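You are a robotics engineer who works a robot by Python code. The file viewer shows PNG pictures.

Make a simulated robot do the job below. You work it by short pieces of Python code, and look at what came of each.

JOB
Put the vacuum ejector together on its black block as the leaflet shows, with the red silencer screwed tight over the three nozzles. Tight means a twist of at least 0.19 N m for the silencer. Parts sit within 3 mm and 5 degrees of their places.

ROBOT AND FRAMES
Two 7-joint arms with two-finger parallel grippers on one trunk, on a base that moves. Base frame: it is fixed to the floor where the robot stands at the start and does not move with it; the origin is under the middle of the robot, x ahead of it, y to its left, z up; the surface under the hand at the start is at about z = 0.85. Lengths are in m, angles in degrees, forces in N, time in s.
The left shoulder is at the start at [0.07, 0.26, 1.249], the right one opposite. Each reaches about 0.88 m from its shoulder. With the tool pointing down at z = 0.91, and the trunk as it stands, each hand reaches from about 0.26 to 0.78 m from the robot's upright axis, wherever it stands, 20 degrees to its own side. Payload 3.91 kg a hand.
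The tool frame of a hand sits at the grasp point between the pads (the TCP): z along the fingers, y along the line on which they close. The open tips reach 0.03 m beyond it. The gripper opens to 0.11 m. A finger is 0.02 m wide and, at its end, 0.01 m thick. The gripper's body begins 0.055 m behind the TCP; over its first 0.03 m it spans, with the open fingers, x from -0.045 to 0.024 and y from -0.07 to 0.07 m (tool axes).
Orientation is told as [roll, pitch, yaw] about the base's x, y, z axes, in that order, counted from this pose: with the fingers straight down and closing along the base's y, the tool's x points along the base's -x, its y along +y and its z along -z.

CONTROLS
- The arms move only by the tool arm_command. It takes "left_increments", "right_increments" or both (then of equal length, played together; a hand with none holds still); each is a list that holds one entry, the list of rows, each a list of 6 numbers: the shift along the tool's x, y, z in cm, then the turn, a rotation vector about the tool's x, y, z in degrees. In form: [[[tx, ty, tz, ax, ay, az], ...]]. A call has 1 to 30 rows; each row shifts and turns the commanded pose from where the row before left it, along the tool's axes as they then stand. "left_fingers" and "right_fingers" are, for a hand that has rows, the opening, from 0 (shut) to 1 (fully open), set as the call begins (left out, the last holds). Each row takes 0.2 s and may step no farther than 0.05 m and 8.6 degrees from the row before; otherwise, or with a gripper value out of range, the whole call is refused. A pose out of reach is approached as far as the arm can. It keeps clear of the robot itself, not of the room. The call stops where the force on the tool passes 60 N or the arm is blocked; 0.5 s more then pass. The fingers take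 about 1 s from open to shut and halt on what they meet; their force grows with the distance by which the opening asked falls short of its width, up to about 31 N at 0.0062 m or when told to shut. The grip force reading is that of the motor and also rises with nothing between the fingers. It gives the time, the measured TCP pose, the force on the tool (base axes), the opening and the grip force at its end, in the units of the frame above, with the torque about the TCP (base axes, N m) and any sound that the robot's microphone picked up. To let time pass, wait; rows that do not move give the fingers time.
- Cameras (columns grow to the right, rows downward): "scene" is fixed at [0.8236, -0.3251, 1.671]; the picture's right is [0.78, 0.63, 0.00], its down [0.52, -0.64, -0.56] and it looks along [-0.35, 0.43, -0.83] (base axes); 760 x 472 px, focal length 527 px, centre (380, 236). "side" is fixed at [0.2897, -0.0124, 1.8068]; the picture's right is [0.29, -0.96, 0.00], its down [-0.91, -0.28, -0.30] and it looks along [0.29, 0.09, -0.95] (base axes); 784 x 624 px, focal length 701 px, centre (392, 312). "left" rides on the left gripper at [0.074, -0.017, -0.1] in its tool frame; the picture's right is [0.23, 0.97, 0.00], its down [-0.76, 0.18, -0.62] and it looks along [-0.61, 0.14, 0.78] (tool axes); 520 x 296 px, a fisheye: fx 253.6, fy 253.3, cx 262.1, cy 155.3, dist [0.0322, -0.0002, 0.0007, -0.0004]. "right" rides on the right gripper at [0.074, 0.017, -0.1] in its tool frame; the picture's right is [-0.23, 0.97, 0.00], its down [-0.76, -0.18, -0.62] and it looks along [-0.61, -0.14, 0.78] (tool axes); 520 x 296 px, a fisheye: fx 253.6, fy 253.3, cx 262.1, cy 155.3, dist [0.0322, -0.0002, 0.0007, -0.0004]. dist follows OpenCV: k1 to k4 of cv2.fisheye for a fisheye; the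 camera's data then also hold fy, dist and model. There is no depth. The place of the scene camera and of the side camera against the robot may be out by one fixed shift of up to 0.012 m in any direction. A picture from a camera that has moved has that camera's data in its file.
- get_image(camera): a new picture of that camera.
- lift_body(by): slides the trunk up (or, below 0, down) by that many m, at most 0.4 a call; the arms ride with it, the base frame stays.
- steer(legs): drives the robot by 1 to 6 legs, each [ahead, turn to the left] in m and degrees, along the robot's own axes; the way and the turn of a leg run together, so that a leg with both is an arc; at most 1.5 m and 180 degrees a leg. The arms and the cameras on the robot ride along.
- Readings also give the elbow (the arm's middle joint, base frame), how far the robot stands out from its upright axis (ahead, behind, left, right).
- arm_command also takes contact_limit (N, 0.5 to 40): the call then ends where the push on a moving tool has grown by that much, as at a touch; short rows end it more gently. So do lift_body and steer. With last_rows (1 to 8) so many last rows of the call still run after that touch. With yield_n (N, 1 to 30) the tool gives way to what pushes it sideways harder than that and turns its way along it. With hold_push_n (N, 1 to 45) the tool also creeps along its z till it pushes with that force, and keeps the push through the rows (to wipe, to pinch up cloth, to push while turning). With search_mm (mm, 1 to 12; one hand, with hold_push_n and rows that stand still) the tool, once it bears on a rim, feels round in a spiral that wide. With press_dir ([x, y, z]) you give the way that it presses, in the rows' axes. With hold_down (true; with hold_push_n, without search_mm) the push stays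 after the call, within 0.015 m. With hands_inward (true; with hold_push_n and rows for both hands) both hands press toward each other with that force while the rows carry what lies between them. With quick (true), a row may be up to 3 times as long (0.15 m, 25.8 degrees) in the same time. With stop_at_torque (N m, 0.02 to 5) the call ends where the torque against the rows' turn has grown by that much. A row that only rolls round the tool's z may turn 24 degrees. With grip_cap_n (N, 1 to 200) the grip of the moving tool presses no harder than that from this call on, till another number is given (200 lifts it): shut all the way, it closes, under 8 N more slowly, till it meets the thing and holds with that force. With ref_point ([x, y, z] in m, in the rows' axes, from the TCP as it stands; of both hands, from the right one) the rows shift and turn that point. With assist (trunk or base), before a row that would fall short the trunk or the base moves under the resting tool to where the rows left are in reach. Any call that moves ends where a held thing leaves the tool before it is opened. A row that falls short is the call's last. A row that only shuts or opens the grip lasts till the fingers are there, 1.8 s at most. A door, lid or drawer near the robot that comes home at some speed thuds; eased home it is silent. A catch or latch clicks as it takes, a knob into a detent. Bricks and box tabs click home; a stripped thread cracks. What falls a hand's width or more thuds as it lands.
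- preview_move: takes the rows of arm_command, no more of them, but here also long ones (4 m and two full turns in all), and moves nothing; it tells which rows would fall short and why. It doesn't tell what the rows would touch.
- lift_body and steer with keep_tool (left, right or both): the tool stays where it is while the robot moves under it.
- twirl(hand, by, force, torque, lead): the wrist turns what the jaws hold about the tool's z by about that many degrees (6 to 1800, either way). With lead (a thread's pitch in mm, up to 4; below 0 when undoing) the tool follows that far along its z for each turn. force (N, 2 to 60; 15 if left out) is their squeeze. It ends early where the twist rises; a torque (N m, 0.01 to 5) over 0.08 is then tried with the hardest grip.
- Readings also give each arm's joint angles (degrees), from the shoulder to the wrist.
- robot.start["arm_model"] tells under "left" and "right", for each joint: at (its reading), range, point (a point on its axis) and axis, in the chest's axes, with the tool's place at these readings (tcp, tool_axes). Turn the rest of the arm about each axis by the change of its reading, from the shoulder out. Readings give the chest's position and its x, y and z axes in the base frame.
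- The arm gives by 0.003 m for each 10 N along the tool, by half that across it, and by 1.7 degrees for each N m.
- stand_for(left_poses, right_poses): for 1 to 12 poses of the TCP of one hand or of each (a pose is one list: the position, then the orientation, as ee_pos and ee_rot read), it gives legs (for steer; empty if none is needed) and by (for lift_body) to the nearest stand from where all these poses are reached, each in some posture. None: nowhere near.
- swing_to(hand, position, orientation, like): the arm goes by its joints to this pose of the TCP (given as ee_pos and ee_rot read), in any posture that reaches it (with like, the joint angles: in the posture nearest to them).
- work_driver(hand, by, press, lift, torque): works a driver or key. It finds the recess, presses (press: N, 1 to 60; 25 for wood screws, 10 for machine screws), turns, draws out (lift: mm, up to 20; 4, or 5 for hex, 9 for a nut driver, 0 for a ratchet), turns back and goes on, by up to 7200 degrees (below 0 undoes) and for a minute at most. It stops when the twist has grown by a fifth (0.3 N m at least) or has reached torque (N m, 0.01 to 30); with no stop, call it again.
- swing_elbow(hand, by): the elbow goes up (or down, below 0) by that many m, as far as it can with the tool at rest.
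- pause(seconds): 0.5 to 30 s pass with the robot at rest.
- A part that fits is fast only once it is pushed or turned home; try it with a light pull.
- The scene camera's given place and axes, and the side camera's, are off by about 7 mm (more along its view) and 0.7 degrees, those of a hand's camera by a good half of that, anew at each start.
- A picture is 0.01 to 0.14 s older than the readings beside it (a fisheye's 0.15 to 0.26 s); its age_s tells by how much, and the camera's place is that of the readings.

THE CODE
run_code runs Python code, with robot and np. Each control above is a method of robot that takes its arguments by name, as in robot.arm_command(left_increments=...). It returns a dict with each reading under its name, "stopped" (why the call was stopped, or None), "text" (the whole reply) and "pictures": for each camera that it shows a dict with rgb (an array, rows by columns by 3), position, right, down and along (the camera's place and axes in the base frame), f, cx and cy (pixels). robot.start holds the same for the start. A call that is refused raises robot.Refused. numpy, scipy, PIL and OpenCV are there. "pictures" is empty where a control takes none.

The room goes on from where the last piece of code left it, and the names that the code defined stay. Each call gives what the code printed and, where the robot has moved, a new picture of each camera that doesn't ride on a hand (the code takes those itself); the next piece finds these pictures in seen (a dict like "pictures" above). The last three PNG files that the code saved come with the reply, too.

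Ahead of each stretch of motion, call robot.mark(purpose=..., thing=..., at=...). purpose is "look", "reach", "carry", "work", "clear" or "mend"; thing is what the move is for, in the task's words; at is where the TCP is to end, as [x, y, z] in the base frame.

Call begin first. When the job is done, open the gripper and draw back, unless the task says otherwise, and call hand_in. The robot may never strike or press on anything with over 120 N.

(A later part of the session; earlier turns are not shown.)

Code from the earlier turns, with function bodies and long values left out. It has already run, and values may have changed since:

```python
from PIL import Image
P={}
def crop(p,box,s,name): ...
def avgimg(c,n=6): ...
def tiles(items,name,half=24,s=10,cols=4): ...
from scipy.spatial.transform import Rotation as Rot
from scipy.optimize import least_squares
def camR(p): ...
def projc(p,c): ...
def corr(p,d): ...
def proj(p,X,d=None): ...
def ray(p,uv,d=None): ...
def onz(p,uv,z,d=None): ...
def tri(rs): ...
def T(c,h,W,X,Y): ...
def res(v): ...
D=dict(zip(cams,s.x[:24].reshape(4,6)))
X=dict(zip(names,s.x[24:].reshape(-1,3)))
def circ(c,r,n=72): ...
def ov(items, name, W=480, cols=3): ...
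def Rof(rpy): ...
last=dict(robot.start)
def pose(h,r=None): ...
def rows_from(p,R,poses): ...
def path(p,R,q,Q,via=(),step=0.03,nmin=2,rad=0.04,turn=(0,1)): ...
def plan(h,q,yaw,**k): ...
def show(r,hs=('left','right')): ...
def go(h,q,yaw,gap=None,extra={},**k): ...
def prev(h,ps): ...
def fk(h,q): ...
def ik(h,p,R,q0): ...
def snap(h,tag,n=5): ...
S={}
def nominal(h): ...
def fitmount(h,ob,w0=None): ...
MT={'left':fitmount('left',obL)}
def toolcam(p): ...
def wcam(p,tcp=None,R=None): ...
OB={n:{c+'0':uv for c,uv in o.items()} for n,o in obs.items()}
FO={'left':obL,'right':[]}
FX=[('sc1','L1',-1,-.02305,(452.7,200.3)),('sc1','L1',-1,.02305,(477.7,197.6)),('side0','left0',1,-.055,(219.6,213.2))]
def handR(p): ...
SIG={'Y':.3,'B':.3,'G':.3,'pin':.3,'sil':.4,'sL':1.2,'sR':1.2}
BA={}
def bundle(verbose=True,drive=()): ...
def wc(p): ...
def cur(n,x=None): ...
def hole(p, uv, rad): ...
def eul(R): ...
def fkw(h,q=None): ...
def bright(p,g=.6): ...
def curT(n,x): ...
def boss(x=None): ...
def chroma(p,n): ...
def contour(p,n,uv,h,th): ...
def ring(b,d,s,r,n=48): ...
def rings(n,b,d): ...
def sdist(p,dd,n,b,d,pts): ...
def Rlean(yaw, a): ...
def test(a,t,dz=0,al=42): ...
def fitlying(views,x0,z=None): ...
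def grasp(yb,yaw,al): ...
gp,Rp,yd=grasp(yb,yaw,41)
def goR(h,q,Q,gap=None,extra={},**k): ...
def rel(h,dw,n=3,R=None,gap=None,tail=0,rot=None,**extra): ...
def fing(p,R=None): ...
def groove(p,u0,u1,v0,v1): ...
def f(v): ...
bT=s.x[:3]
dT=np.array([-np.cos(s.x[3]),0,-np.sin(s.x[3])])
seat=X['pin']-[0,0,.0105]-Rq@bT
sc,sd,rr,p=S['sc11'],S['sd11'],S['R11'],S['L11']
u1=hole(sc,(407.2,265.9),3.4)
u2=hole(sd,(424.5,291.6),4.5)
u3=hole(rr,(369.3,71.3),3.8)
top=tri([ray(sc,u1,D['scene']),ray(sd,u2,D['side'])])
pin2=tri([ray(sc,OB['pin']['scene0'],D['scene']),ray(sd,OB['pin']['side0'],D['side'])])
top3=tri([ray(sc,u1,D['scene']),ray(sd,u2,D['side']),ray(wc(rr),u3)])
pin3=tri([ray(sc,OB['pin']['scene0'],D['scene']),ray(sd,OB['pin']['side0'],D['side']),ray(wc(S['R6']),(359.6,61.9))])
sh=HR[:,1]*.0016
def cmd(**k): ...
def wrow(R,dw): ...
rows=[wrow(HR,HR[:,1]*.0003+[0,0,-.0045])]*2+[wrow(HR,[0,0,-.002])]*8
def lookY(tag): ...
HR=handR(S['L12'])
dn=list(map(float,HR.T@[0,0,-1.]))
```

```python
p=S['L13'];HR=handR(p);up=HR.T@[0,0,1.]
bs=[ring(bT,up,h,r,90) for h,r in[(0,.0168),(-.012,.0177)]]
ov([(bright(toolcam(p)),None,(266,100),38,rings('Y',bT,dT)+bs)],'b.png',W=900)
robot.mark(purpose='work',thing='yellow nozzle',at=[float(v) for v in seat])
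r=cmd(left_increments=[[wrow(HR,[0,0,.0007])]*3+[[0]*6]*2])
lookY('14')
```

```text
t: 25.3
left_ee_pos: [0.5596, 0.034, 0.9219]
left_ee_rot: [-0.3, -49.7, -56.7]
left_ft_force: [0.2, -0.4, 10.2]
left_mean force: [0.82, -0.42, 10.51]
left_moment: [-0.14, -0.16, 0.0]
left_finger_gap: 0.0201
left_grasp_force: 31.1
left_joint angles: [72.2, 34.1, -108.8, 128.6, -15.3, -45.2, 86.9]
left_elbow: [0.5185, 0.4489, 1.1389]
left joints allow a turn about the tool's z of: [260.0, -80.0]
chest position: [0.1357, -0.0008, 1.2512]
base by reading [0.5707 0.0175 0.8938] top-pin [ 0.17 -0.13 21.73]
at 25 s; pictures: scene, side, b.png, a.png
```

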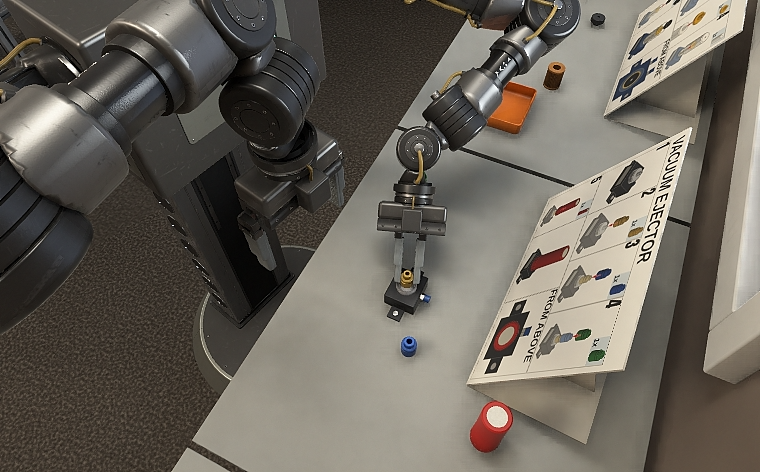

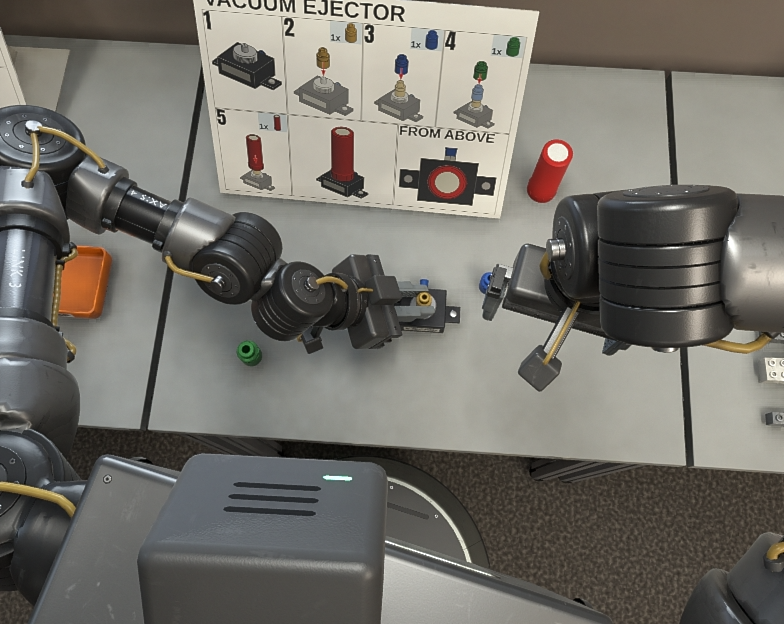

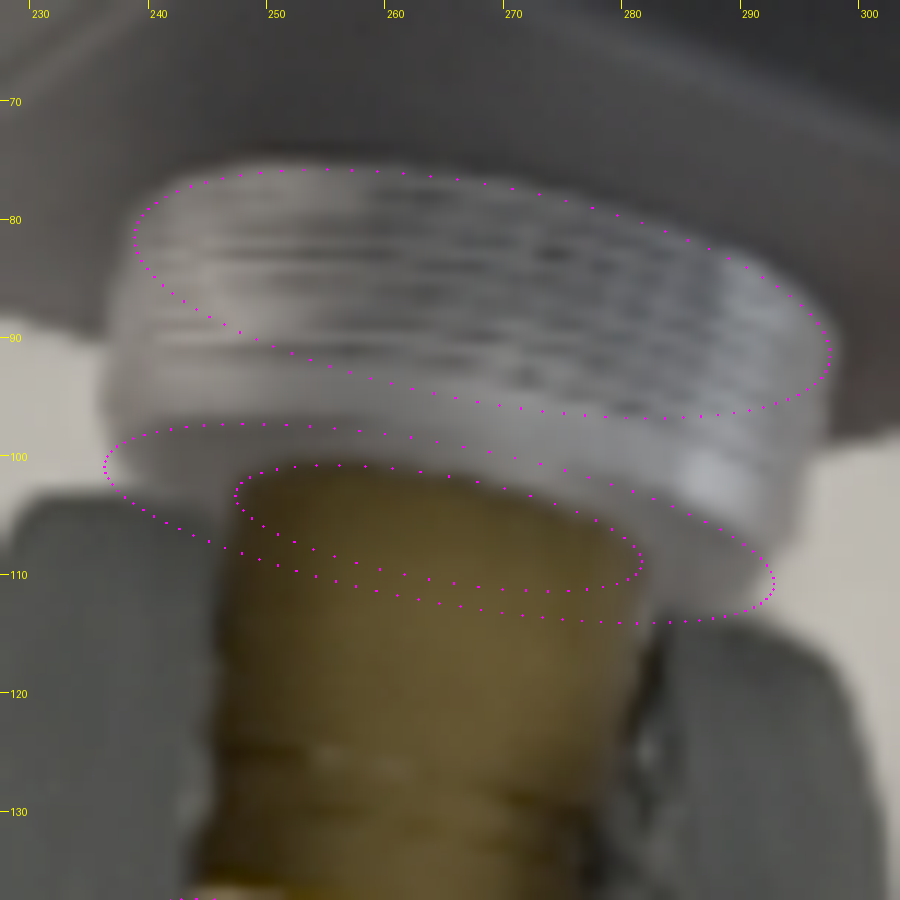

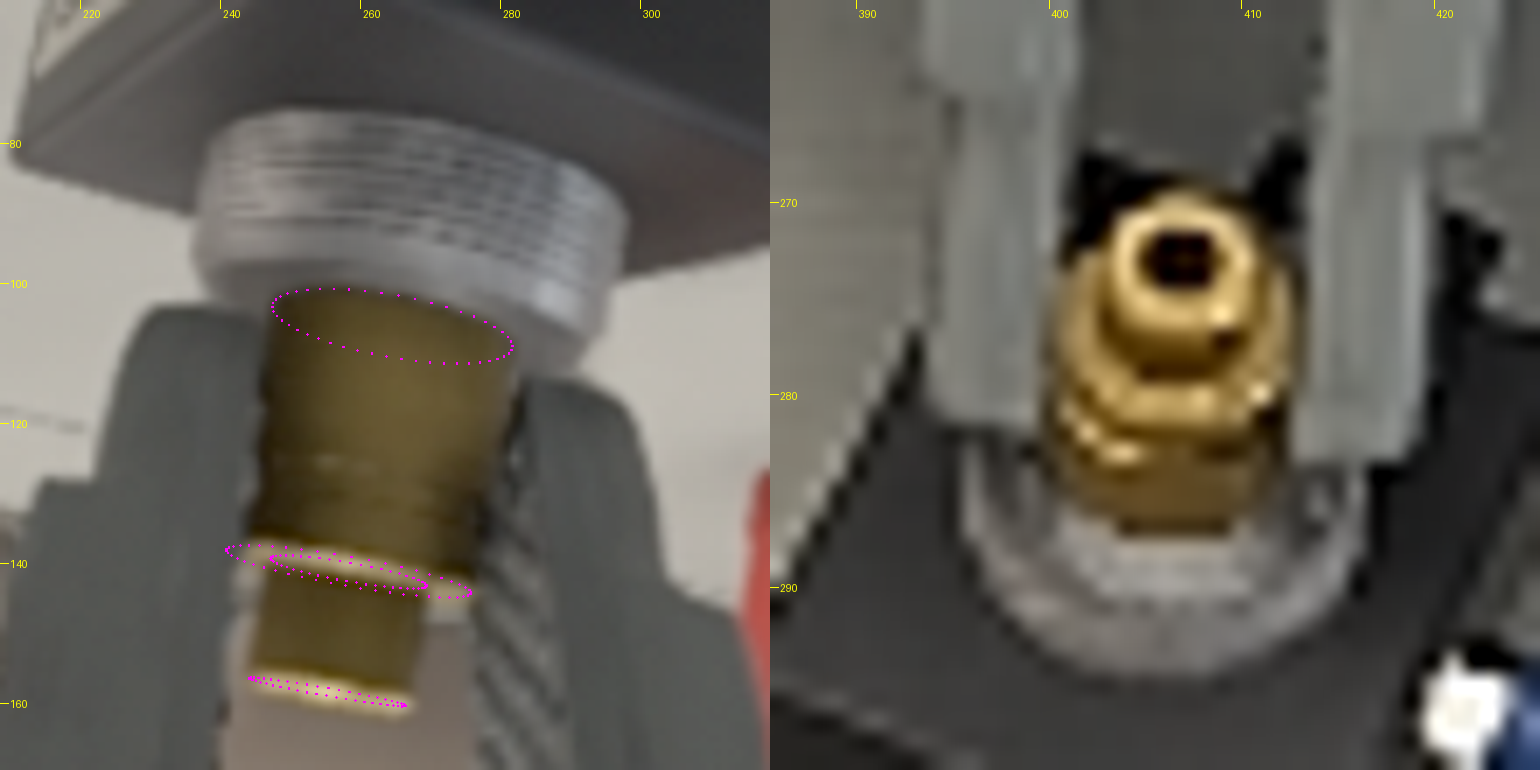

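```python
r=cmd(left_increments=[[wrow(HR,[0,0,.0016])]*4+[[0]*6]*2])
lookY('15')
```

```text
t: 26.6
left_ee_pos: [0.5613, 0.0353, 0.9233]
left_ee_rot: [-0.3, -49.0, -56.7]
left_ft_force: [0.2, -0.5, 0.2]
left_mean force: [-0.16, -0.04, -0.38]
left_moment: [0.0, 0.02, 0.0]
left_finger_gap: 0.0201
left_grasp_force: 30.5
left_joint angles: [73.5, 33.6, -108.9, 128.9, -17.4, -45.2, 89.6]
left_elbow: [0.5215, 0.4454, 1.1447]
left joints allow a turn about the tool's z of: [260.0, -80.0]
chest position: [0.137, 0.0007, 1.2502]
base by reading [0.5721 0.019  0.8949] top-pin [ 0.32  0.   23.45]
at 27 s; pictures: scene, side, a.png
```

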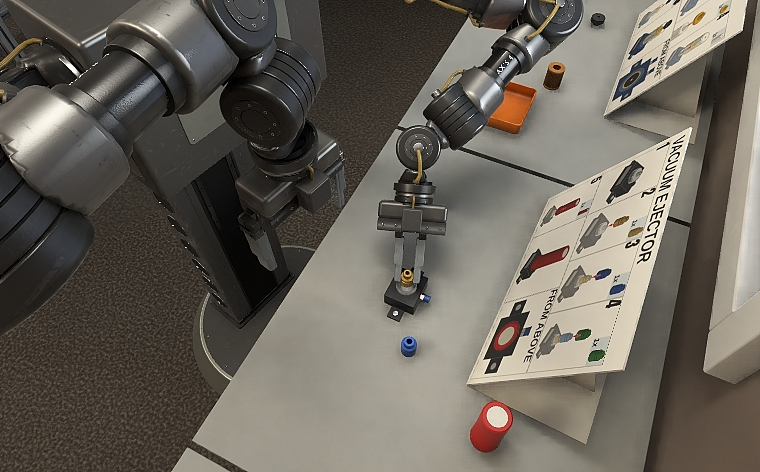

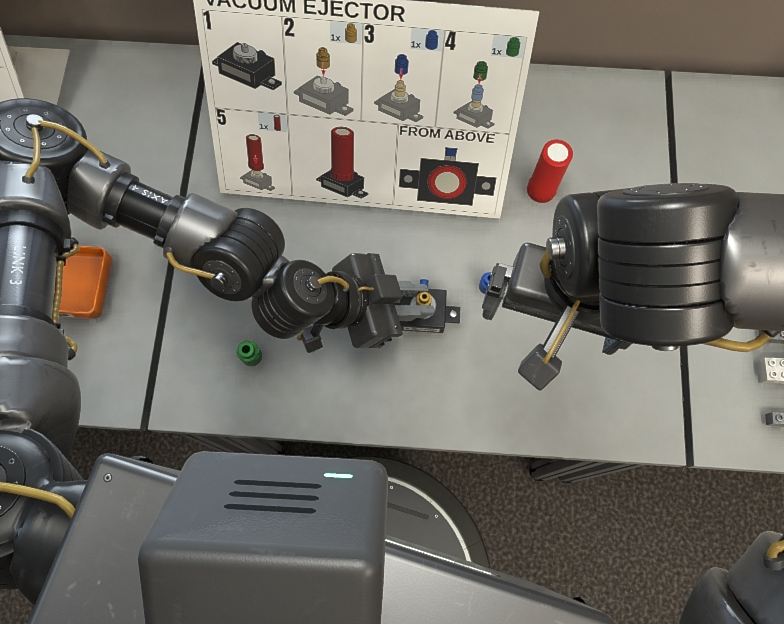

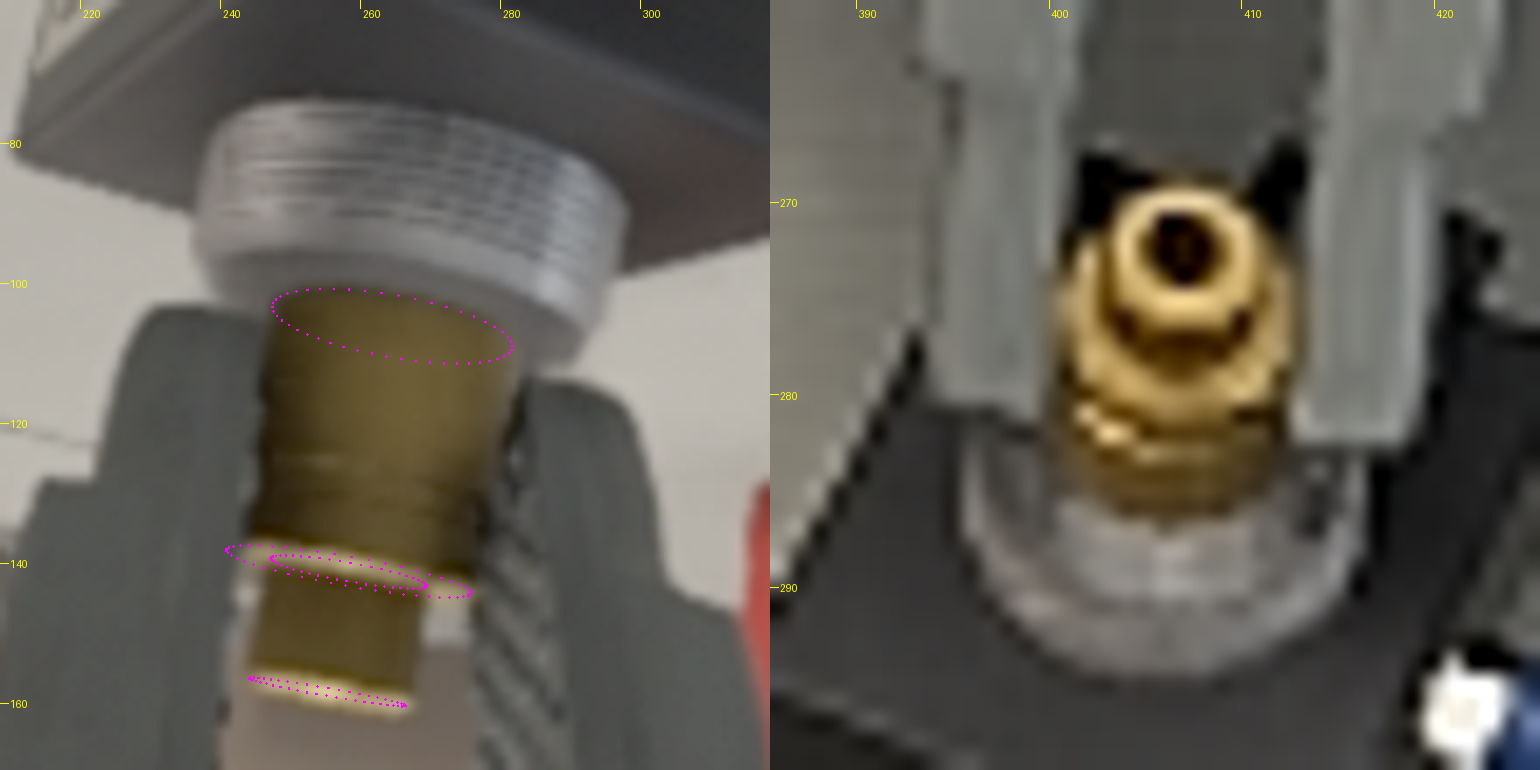

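```python
robot.mark(purpose='work',thing='yellow nozzle',at=[float(v) for v in seat])
r=cmd(left_increments=[[[0]*6]*7],hold_push_n=30,press_dir=dn)
print([k for k in r if 'sound' in k])
lookY('16')
```

```text
t: 28.2
left_ee_pos: [0.5599, 0.0351, 0.9191]
left_ee_rot: [0.0, -50.7, -56.9]
left_ft_force: [-0.1, 2.0, 29.0]
left_mean force: [-0.11, 1.06, 19.51]
left_moment: [-0.28, -0.31, -0.03]
left_finger_gap: 0.0201
left_grasp_force: 31.1
left_joint angles: [70.3, 34.8, -108.0, 128.1, -13.2, -45.0, 83.7]
left_elbow: [0.5123, 0.4501, 1.131]
left joints allow a turn about the tool's z of: [260.0, -90.0]
chest position: [0.1349, 0.0006, 1.2503]
[]
base by reading [0.5713 0.0182 0.8913] top-pin [ 0.04 -0.1  21.63]
at 28 s; pictures: scene, side, a.png
```

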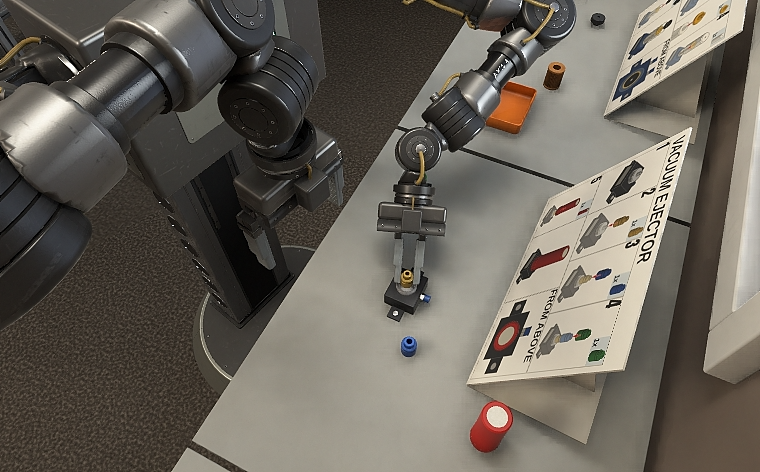

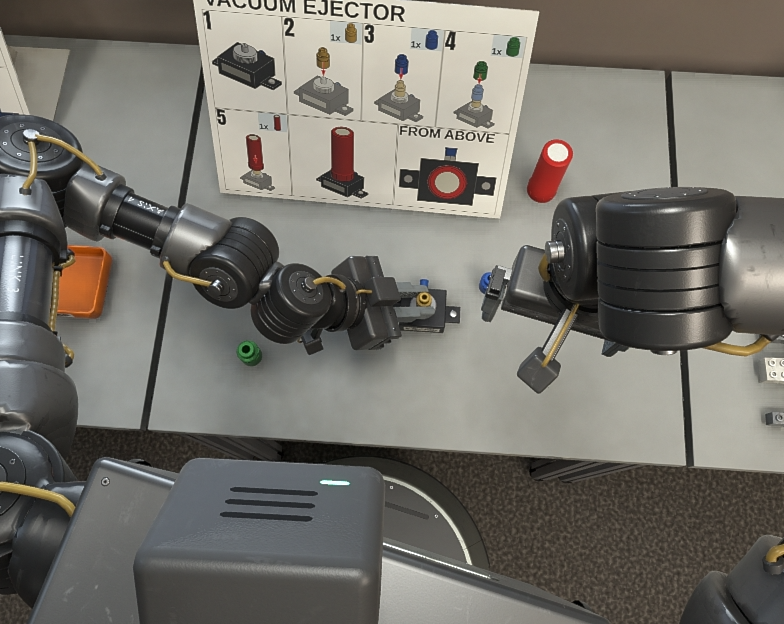

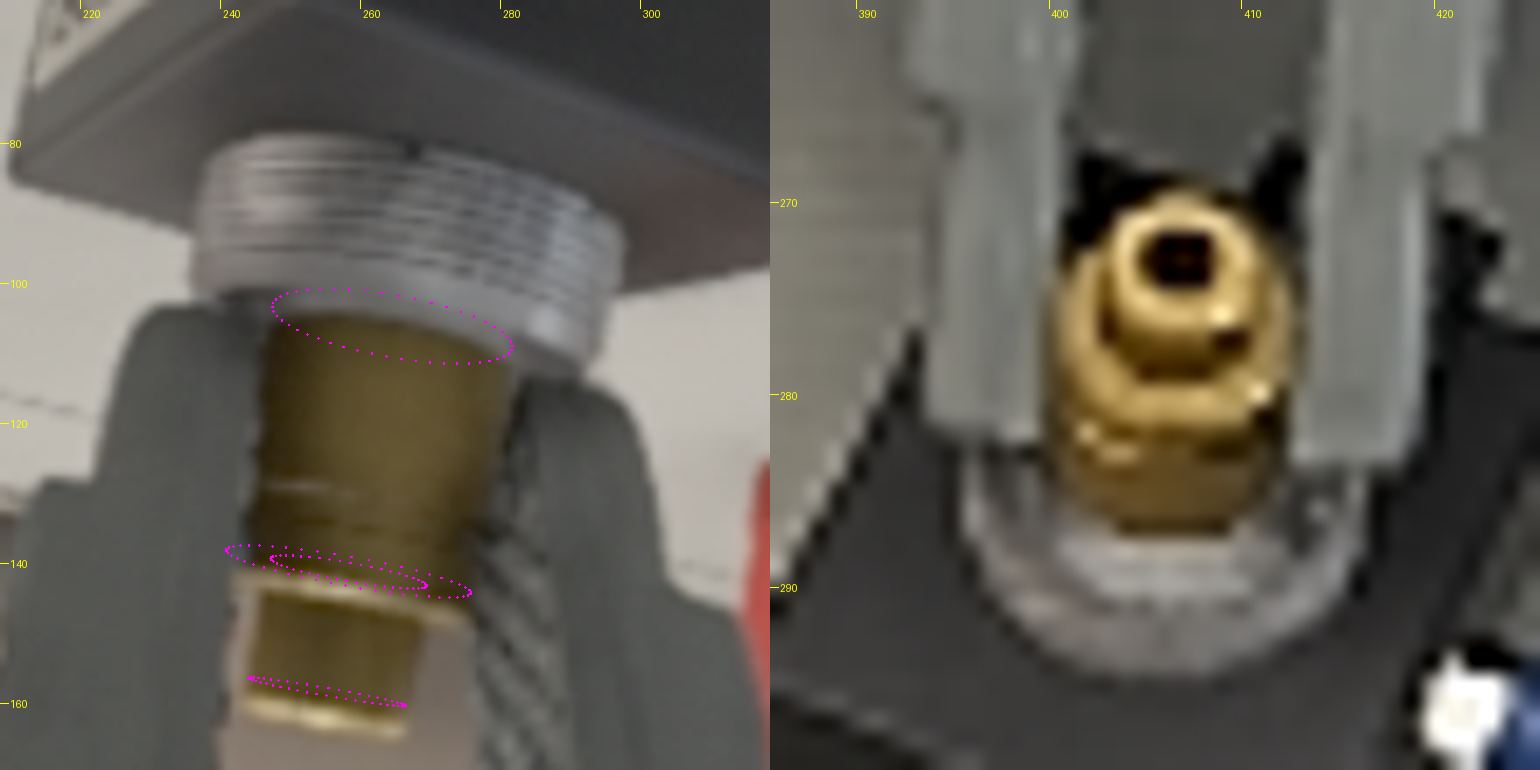

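```python
OB['pin']['R6']=(359.6,61.9);OB['B']['R6']=hole(S['R6'],(312.9,102.7),4)
bundle(False);print({n:X[n].round(4) for n in('B','G','pin','sil')})
pL,RL=pose('left');pR,RR=pose('right')
gG=np.array([X['G'][0],X['G'][1],.886]);gB=np.array([X['B'][0],X['B'][1],.8845])
RG=Rof([0,0,-57]);RB=Rof([0,0,-55])
preG=gG+[0,0,.03]-RG[:,0]*.018
def both():
    pL,RL=pose('left');pR,RR=pose('right')
    a=path(pL,RL,preG,RG,via=[pL-RL[:,2]*.05+[0,0,.015],preG+[0,0,.04]-RG[:,0]*.04],nmin=16,turn=(.08,.85))
    b=path(pR,RR,gB+[0,0,.04],RB,via=[gB+[0,0,.11]],nmin=16,turn=(0,.85))
    return a,b,dict(left_increments=[rows_from(pL,RL,a)],right_increments=[rows_from(pR,RR,b)])
a,b,k=both()
for (q,Q),(q2,Q2) in zip(a,b): print(q.round(3),'cam',(q+Q@[.1,-.017,-.1]).round(3),'R',q2.round(3))
print(robot.preview_move(left_increments=[rows_from(pL,RL,a+[(gG,RG)])],right_increments=[rows_from(pR,RR,b+[(gB,RB)])])['text'])
```

```text
cost 20.004682391800987 g [0.0095 0.0004 0.0283] bias {'left': array([-0.2, -0.2, -0.4]), 'right': array([0.3, 0.4, 0.2])} dv [ 0. -0.  0.] mounts {'left': array([ 0.0752, -0.0163, -0.0997]), 'right': array([ 0.0741,  0.0165, -0.0966])}
{'L1': [-0.6, -0.6, -0.3], 'L2': [0.2, 0.8, -0.4], 'L5': [0.1, -0.3, -0.3], 'R6': [0.3, 0.2, 0.3], 'left0': [-0.5, -0.4, -0.5], 'right0': [0.4, 0.7, 0.3]}
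{'B': array([ 0.6359, -0.0606,  0.8869]), 'G': array([0.4403, 0.2307, 0.8907]), 'pin': array([0.5698, 0.0191, 0.9024]), 'sil': array([ 0.8089, -0.0995,  0.9629])}
[0.557 0.039 0.925] cam [0.466 0.147 0.91 ] R [ 0.508 -0.115  1.165]
[0.554 0.044 0.932] cam [0.463 0.153 0.918] R [ 0.516 -0.112  1.155]
[0.549 0.051 0.943] cam [0.458 0.16  0.936] R [ 0.525 -0.108  1.143]
[0.543 0.061 0.953] cam [0.452 0.17  0.956] R [ 0.536 -0.103  1.128]
[0.535 0.074 0.96 ] cam [0.444 0.183 0.975] R [ 0.548 -0.098  1.112]
[0.526 0.09  0.963] cam [0.436 0.197 0.991] R [ 0.561 -0.093  1.094]
[0.516 0.107 0.962] cam [0.428 0.211 1.003] R [ 0.575 -0.087  1.076]
[0.506 0.124 0.961] cam [0.42  0.225 1.014] R [ 0.589 -0.081  1.057]
[0.496 0.141 0.959] cam [0.413 0.237 1.025] R [ 0.603 -0.075  1.038]
[0.486 0.158 0.958] cam [0.407 0.249 1.034] R [ 0.617 -0.069  1.02 ]
[0.477 0.174 0.953] cam [0.401 0.258 1.04 ] R [ 0.628 -0.064  1.   ]
[0.468 0.187 0.947] cam [0.397 0.265 1.042] R [ 0.634 -0.062  0.98 ]
[0.462 0.198 0.937] cam [0.393 0.272 1.037] R [ 0.636 -0.061  0.962]
[0.457 0.205 0.928] cam [0.388 0.28  1.028] R [ 0.636 -0.061  0.946]
[0.453 0.211 0.921] cam [0.384 0.286 1.021] R [ 0.636 -0.061  0.933]
[0.45  0.216 0.916] cam [0.381 0.29  1.016] R [ 0.636 -0.061  0.924]
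every row is in reach
at 28 s; pictures: scene, side
```

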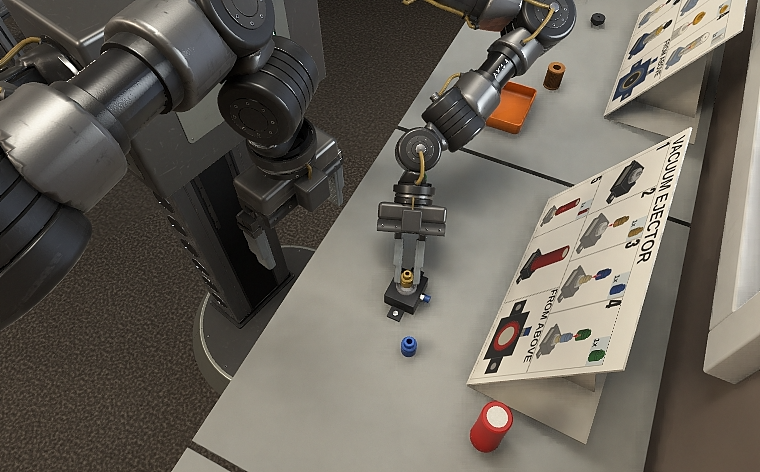

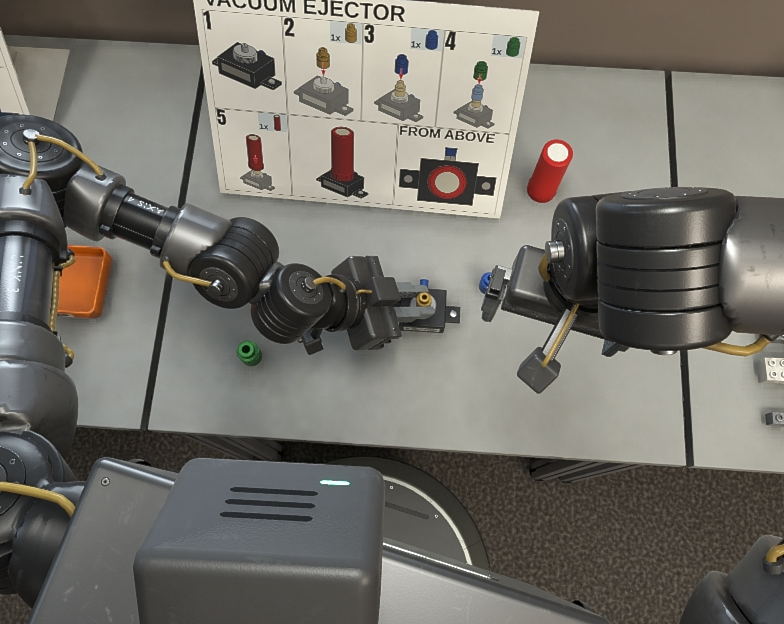

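```python
robot.mark(purpose='clear',thing='yellow nozzle',at=[.543,.061,.953])
HR=handR(S['L16'])
r=cmd(left_increments=[[wrow(HR,[0,0,.0038])]*3])
r=cmd(left_increments=[[wrow(HR,[0,0,.0005])]*2],left_fingers=.054/.11)
```

```text
t: 29.2
left_ee_pos: [0.5605, 0.0345, 0.9192]
left_ee_rot: [-0.4, -49.6, -56.5]
left_ft_force: [-1.0, 1.3, 3.6]
left_moment: [-0.1, -0.05, -0.02]
left_finger_gap: 0.0201
left_grasp_force: 31.2
left_joint angles: [71.6, 34.1, -108.0, 128.5, -16.0, -45.3, 87.0]
left_elbow: [0.5165, 0.449, 1.1342]
left joints allow a turn about the tool's z of: [260.0, -80.0]
chest position: [0.1361, 0.0004, 1.2504]
t: 30.5
left_ee_pos: [0.5603, 0.0342, 0.9179]
left_ee_rot: [-0.6, -49.1, -56.4]
left_ft_force: [-0.1, -0.4, -0.3]
left_moment: [0.0, 0.01, 0.02]
left_finger_gap: 0.054
left_grasp_force: 0.0
left_joint angles: [71.9, 33.8, -108.2, 128.3, -16.8, -45.2, 87.9]
left_elbow: [0.516, 0.4453, 1.138]
left joints allow a turn about the tool's z of: [260.0, -80.0]
chest position: [0.1363, 0.0005, 1.2506]
at 31 s; pictures: scene, side
```

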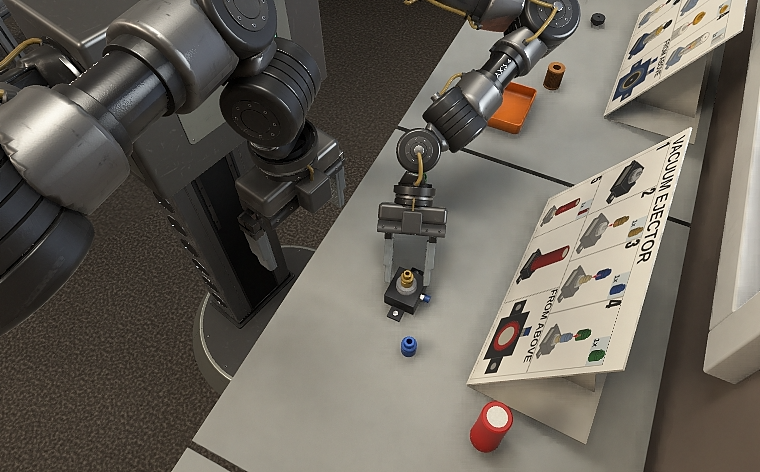

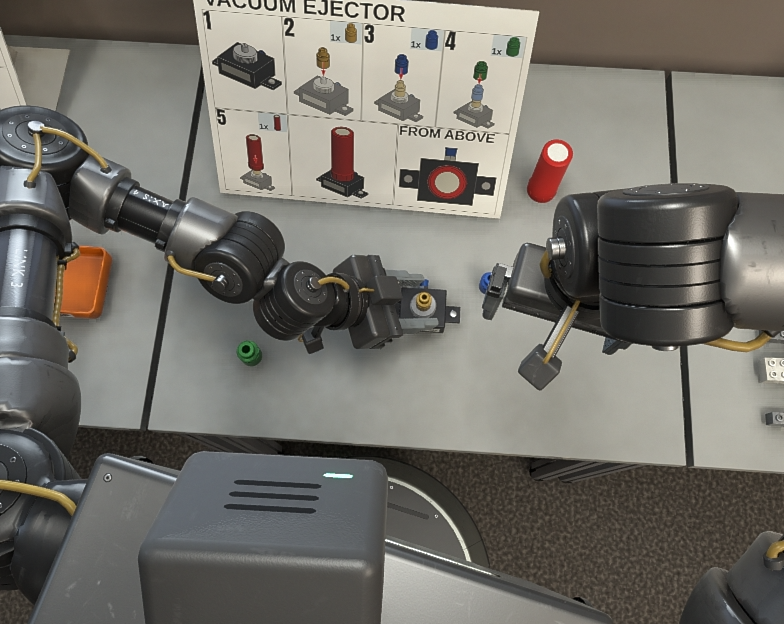

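```python
sc=snap('scene','sc17');sd=snap('side','sd17');snap('left','L17');rr=snap('right','R17')
OB['Ys']={'sc17':hole(sc,(407,273),3.4),'sd17':hole(sd,(424,297),4.5)};SIG['Ys']=.3
X['Ys']=tri([ray(S[t],uv,D[S[t]['cam']]) for t,uv in OB['Ys'].items()]);print(X['Ys'],(X['Ys']-pin2)*1000)
OB['Ys']['R17']=hole(rr,proj(wc(rr),X['Ys'])[0],3.5);OB['B']['R17']=hole(rr,proj(wc(rr),X['B'])[0],4)
robot.mark(purpose='reach',thing='blue nozzle',at=[float(v) for v in gB])
a,b,k=both()
r=cmd(**k,right_fingers=.05/.11)
p=snap('left','L18');q=snap('right','R18')
uG=hole(p,proj(wc(p),X['G'])[0],14);uB=hole(q,proj(wc(q),X['B'])[0],11);print(uG,proj(wc(p),X['G']),uB,proj(wc(q),X['B']))
ov([(bright(wc(p)),None,uG,55,cur('G')),(bright(wc(q)),None,uB,55,cur('B')+fing(q))],'a.png',W=780)
Image.fromarray(q['rgb']).resize((1300,740),Image.BICUBIC).save('b.png')
```

```text
[0.57001283 0.01893159 0.92433826] [-0.032685    0.40678087 21.72500899]
t: 34.2
left_ee_pos: [0.4493, 0.217, 0.9155]
left_ee_rot: [0.3, 0.0, -57.3]
left_ft_force: [0.7, -0.7, -0.1]
left_moment: [0.02, 0.01, -0.01]
left_finger_gap: 0.054
left_grasp_force: 0.1
left_joint angles: [105.8, 19.1, -137.4, 143.9, -50.9, -22.1, 143.3]
left_elbow: [0.5656, 0.3641, 1.3277]
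right_ee_pos: [0.6366, -0.0609, 0.924]
right_ee_rot: [-0.1, 0.1, -55.1]
right_ft_force: [-0.6, -0.3, -1.1]
right_moment: [0.01, 0.03, 0.0]
right_finger_gap: 0.0502
right_grasp_force: 0.0
right_joint angles: [97.5, 5.9, -115.4, 95.4, -64.8, 5.3, -126.1]
right_elbow: [0.5842, -0.2698, 1.2879]
left joints allow a turn about the tool's z of: [310.0, -30.0]
right joints allow a turn about the tool's z of: [300.0, -50.0]
chest position: [0.1378, -0.0005, 1.2496]
(np.float64(265.11), np.float64(98.35)) [[267.22138503 101.20278288]] (np.float64(266.17), np.float64(113.8)) [[261.25681707 114.74059182]]
at 34 s; pictures: scene, side, a.png, b.png
```

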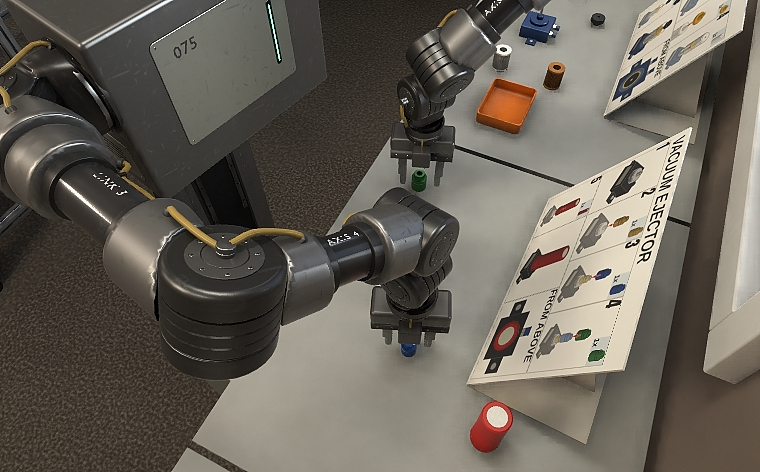

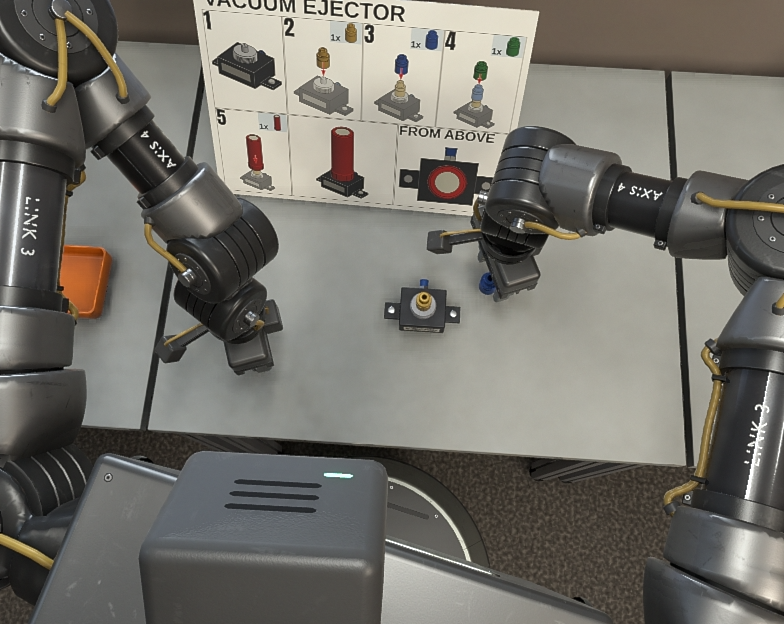

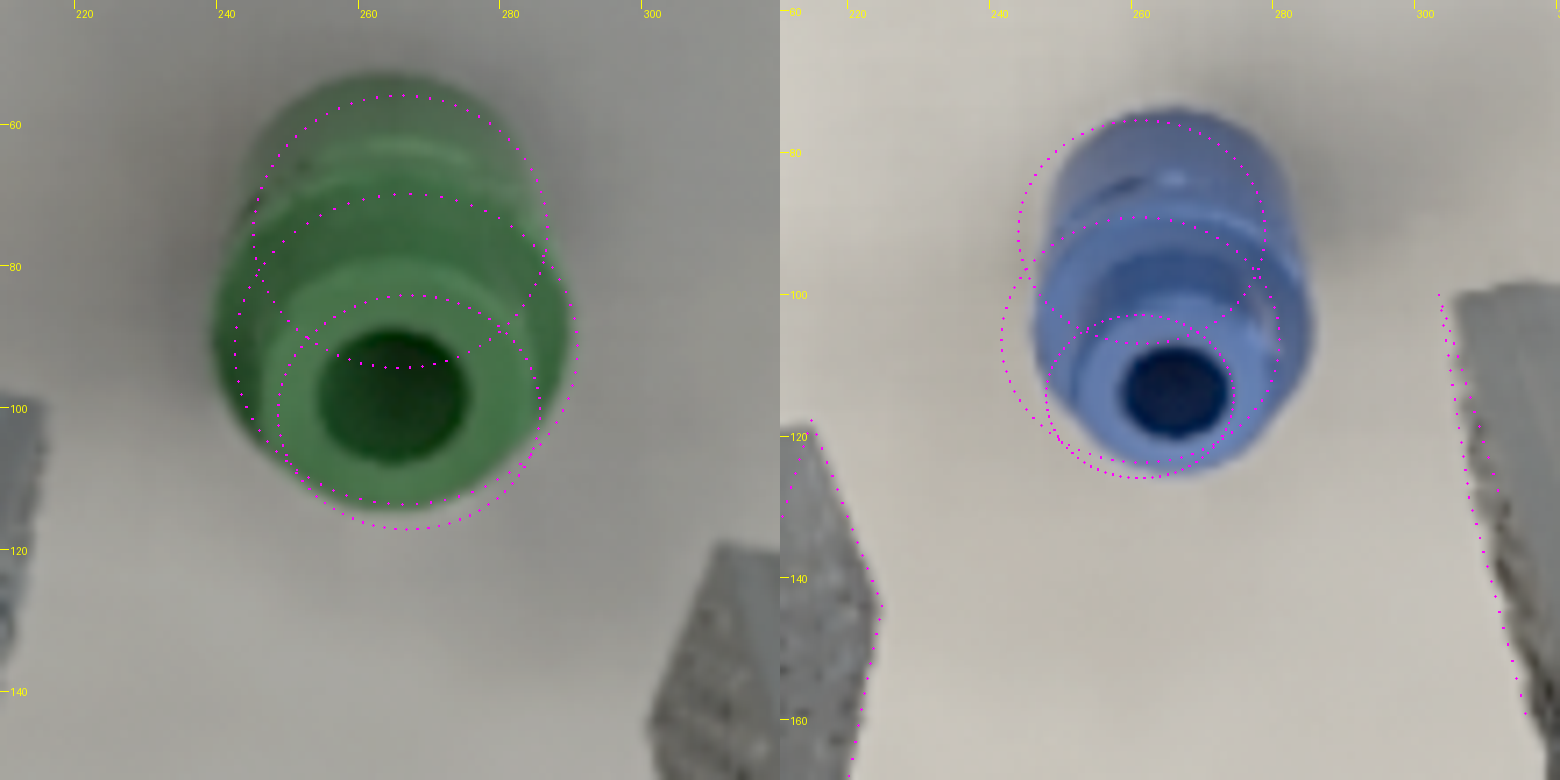

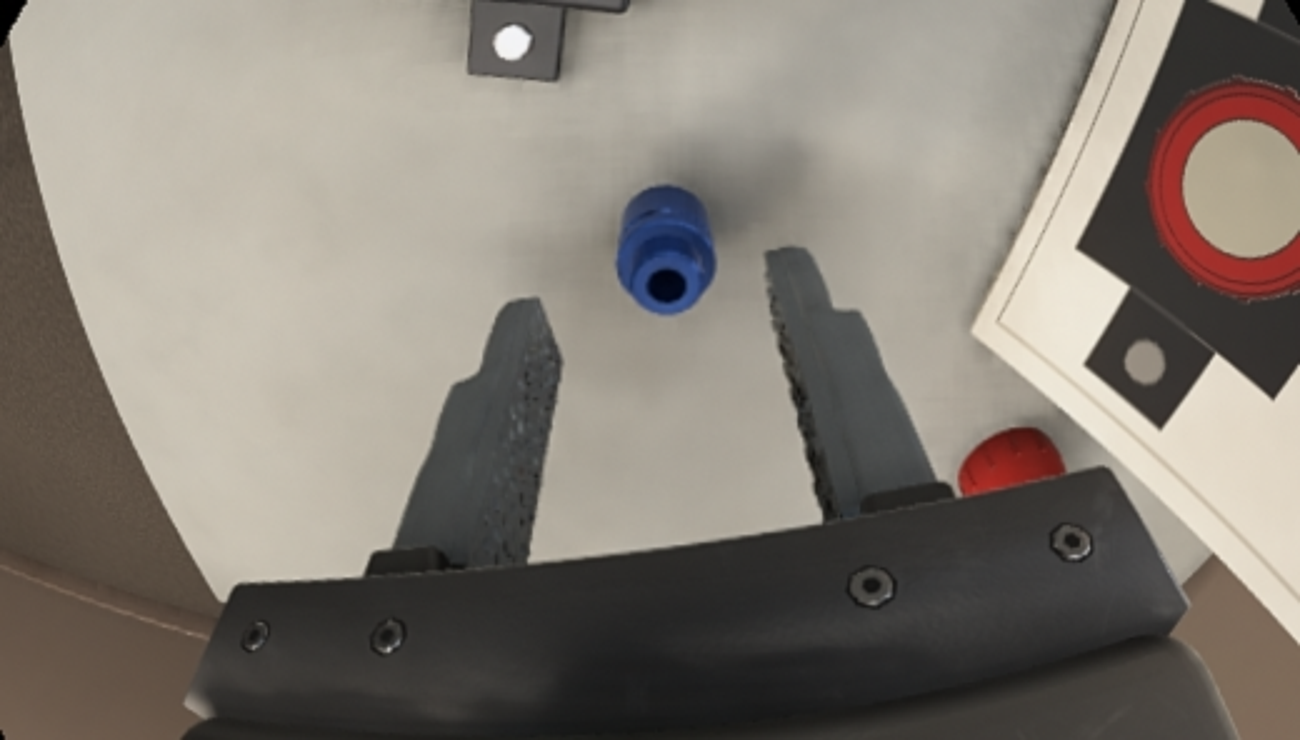

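```python
def bundle(verbose=False):
    tags=sorted({t for o in OB.values() for t in o if S[t]['cam'] in('left','right')}|{f[1] for f in FX})
    ns=list(OB);HR={t:handR(S[t]) for t in tags};CR={c:camR(P[c]) for c in('scene','side')};NM={h:nominal(h) for h in('left','right')}
    def unpack(v):
        Dd={'scene':v[:6],'side':v[6:12]};mt={}
        for i,h in enumerate(('left','right')):
            o,M=NM[h];w=v[12+6*i:18+6*i];mt[h]=(o+w[:3],M@Rot.from_rotvec(w[3:]).as_matrix())
        g=v[24:27];bias={'left':v[27:30],'right':v[30:33]}
        hp={t:(S[t]['tcp']+bias[S[t]['cam']]+v[33+6*i:36+6*i],HR[t]@Rot.from_rotvec(v[36+6*i:39+6*i]).as_matrix()) for i,t in enumerate(tags)}
        return Dd,mt,g,bias,hp,dict(zip(ns,v[33+6*len(tags):].reshape(-1,3)))
    def f(v,rep=None):
        Dd,mt,g,bias,hp,Xs=unpack(v);r=[]
        FC={c:(CR[c]@Rot.from_rotvec(Dd[c][3:]).as_matrix(),P[c]['position']+CR[c]@Dd[c][:3]) for c in Dd}
        def pr(t,x):
            c=S[t]['cam']
            if c in Dd: return projc(S[t],(x-FC[c][1])@FC[c][0])[0]
            return projc(S[t],((x-hp[t][0])@hp[t][1]-mt[c][0])@mt[c][1])[0]
        for n in ns:
            for t,uv in OB[n].items():
                e=pr(t,Xs[n])-uv;r+=list(e/SIG.get(n,.7))
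                if rep is not None: rep.setdefault(n,{})[t]=e.round(1).tolist()
        for h in FO:
            for sx,y,uv in FO[h]:
                e=projc(P[h],(np.array([sx*g[0],y+np.sign(y)*g[1],g[2]])-mt[h][0])@mt[h][1])[0]-uv;r+=list(e/.5)
                if rep is not None: rep.setdefault('f'+h,[]).append(e.round(1).tolist())
        for ft,ht,sx,y,uv in FX:
            e=pr(ft,hp[ht][0]+hp[ht][1]@np.array([sx*g[0],y+np.sign(y)*g[1],g[2]]))-uv;r+=list(e/.5)
            if rep is not None: rep.setdefault('fx',[]).append(e.round(1).tolist())
        for c in Dd: r+=list(Dd[c][:3]/.01)+list(np.degrees(Dd[c][3:])/.5)
        for i in range(2): r+=list(v[12+6*i:15+6*i]/.0025)+list(np.degrees(v[15+6*i:18+6*i])/.3)
        r+=[(g[0]-.01)/.001,g[1]/.0005,(g[2]-.03)/.002]+list(v[27:33]/.001)
        for i in range(len(tags)): r+=list(v[33+6*i:36+6*i]/.001)+list(np.degrees(v[36+6*i:39+6*i])/.1)
        return np.array(r)
    v0=np.r_[np.zeros(24),.01,0,.03,np.zeros(6+6*len(tags)),np.ravel([X[n] for n in ns])]
    s=least_squares(f,v0,x_scale=.001,loss='soft_l1',f_scale=2);rep={};f(s.x,rep)
    Dd,mt,g,bias,hp,Xs=unpack(s.x);D.update(Dd);MT.update(mt);X.update(Xs);BA.update(g=g,bias=bias,hp=hp)
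    print('cost',s.cost,'g',g.round(4),'bias',{h:(b*1000).round(1) for h,b in bias.items()},'mounts',{h:m[0].round(4) for h,m in mt.items()})
    print({t:((hp[t][0]-S[t]['tcp'])*1000).round(1).tolist() for t in tags})
    for n in rep:
        if verbose or n in('B','G','pin','sil','Ys','Bs','Gs','fright'): print(n,X[n].round(4) if n in X else '',rep[n])
FO['right']+=[(1,-.0251,(215.2,118.6)),(-1,-.0251,(224.6,144.2)),(1,.0251,(305.5,100.0))]
OB['B']['R18']=uB;OB['G']['L18']=uG;OB['lfR']['R18']=(388.3,131.5);OB['sR']['R18']=(204.3,16.3)
FX+=[('sd7','L7',1,-.02195,(332.2,288.8)),('sd7','L7',-1,.02195,(334.7,260.6))][:0]
bundle()
def intool(t,x): tp,R=BA['hp'][t];return (x-tp)@R
print(intool('R18',X['B']),intool('L18',X['G']))
def goT(h,t,q,Q,gap=None,extra={},**k):
    p,R=BA['hp'][t];a={h+'_increments':[rows_from(p,R,path(p,R,q,Q,**k))]}
    if gap is not None: a[h+'_fingers']=gap/0.11
    return cmd(**a,**extra)
gB=X['B']+[0,0,-.0022]
robot.mark(purpose='reach',thing='blue nozzle',at=[float(v) for v in gB])
r=goT('right','R18',gB,RB,nmin=4)
q=snap('right','R19');uB=hole(q,proj(wc(q),X['B'])[0],14);print(uB,onz(wc(q),uB,X['B'][2])-q['tcp'],onz(toolcam(q),uB,-.0022))
ov([(bright(toolcam(q)),None,np.array(uB)-[0,15],60,curT('B',onz(toolcam(q),uB,-.0022)))],'a.png',W=900)
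```

```text
cost 24.114645953524565 g [0.0095 0.0006 0.0285] bias {'left': array([ 0.4,  0.4, -0.3]), 'right': array([-0.3, -0.1,  0.1])} mounts {'left': array([ 0.0754, -0.0167, -0.1   ]), 'right': array([ 0.0745,  0.0165, -0.0963])}
{'L1': [-0.3, 0.1, -0.2], 'L18': [1.6, 0.3, 0.1], 'L2': [0.6, 1.7, -0.6], 'L5': [0.8, 0.3, -0.6], 'R17': [-0.7, -0.8, -0.1], 'R18': [-0.9, -0.7, 0.0], 'R6': [0.3, 0.1, 0.5], 'left0': [-0.3, 0.1, -0.4], 'right0': [-0.1, 0.9, 0.2]}
B [ 0.6372 -0.0601  0.8861] {'side0': [0.0, 0.1], 'scene0': [-0.0, 0.1], 'left0': [0.1, -0.1], 'right0': [0.3, -0.1], 'R6': [0.1, 0.2], 'R17': [-0.1, 0.1], 'R18': [-0.0, 0.0]}
G [0.4403 0.2313 0.8901] {'side0': [-0.0, 0.1], 'scene0': [0.0, 0.1], 'right0': [0.1, -0.1], 'L18': [0.0, 0.0]}
pin [0.5707 0.0195 0.9019] {'side0': [-0.1, 0.2], 'scene0': [0.1, 0.0], 'left0': [-0.2, 0.3], 'L5': [-0.0, -0.1], 'R6': [-0.0, -0.1]}
sil [ 0.8105 -0.0987  0.9624] {'side0': [0.1, -0.2], 'scene0': [0.0, -0.1], 'left0': [-0.0, -0.3]}
Ys [0.571  0.0192 0.9242] {'sc17': [-0.0, -0.0], 'sd17': [0.0, -0.1], 'R17': [-0.0, -0.1]}
fright  [[-0.3, 0.2], [0.0, 0.2], [0.2, 0.1], [0.1, -0.7], [0.6, -0.2], [-0.7, 0.1]]
[0.00027337 0.00215981 0.037963  ] [ 0.01749475 -0.00152436  0.02545011]
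t: 35.5
right_ee_pos: [0.6371, -0.0605, 0.8829]
right_ee_rot: [-0.2, 0.1, -54.9]
right_ft_force: [0.1, -0.7, 0.4]
right_moment: [0.0, 0.0, 0.0]
right_finger_gap: 0.0502
right_grasp_force: 0.0
right_joint angles: [93.2, 4.8, -117.6, 91.7, -62.5, 2.5, -128.3]
right_elbow: [0.5881, -0.2641, 1.2555]
right joints allow a turn about the tool's z of: [300.0, -50.0]
chest position: [0.1379, -0.0008, 1.2496]
(np.float64(262.98), np.float64(156.3)) [-0.00054563  0.00068945  0.00317571] [ 1.71657171e-04  6.94077667e-05 -2.20000000e-03]
at 35 s; pictures: scene, side, a.png
```

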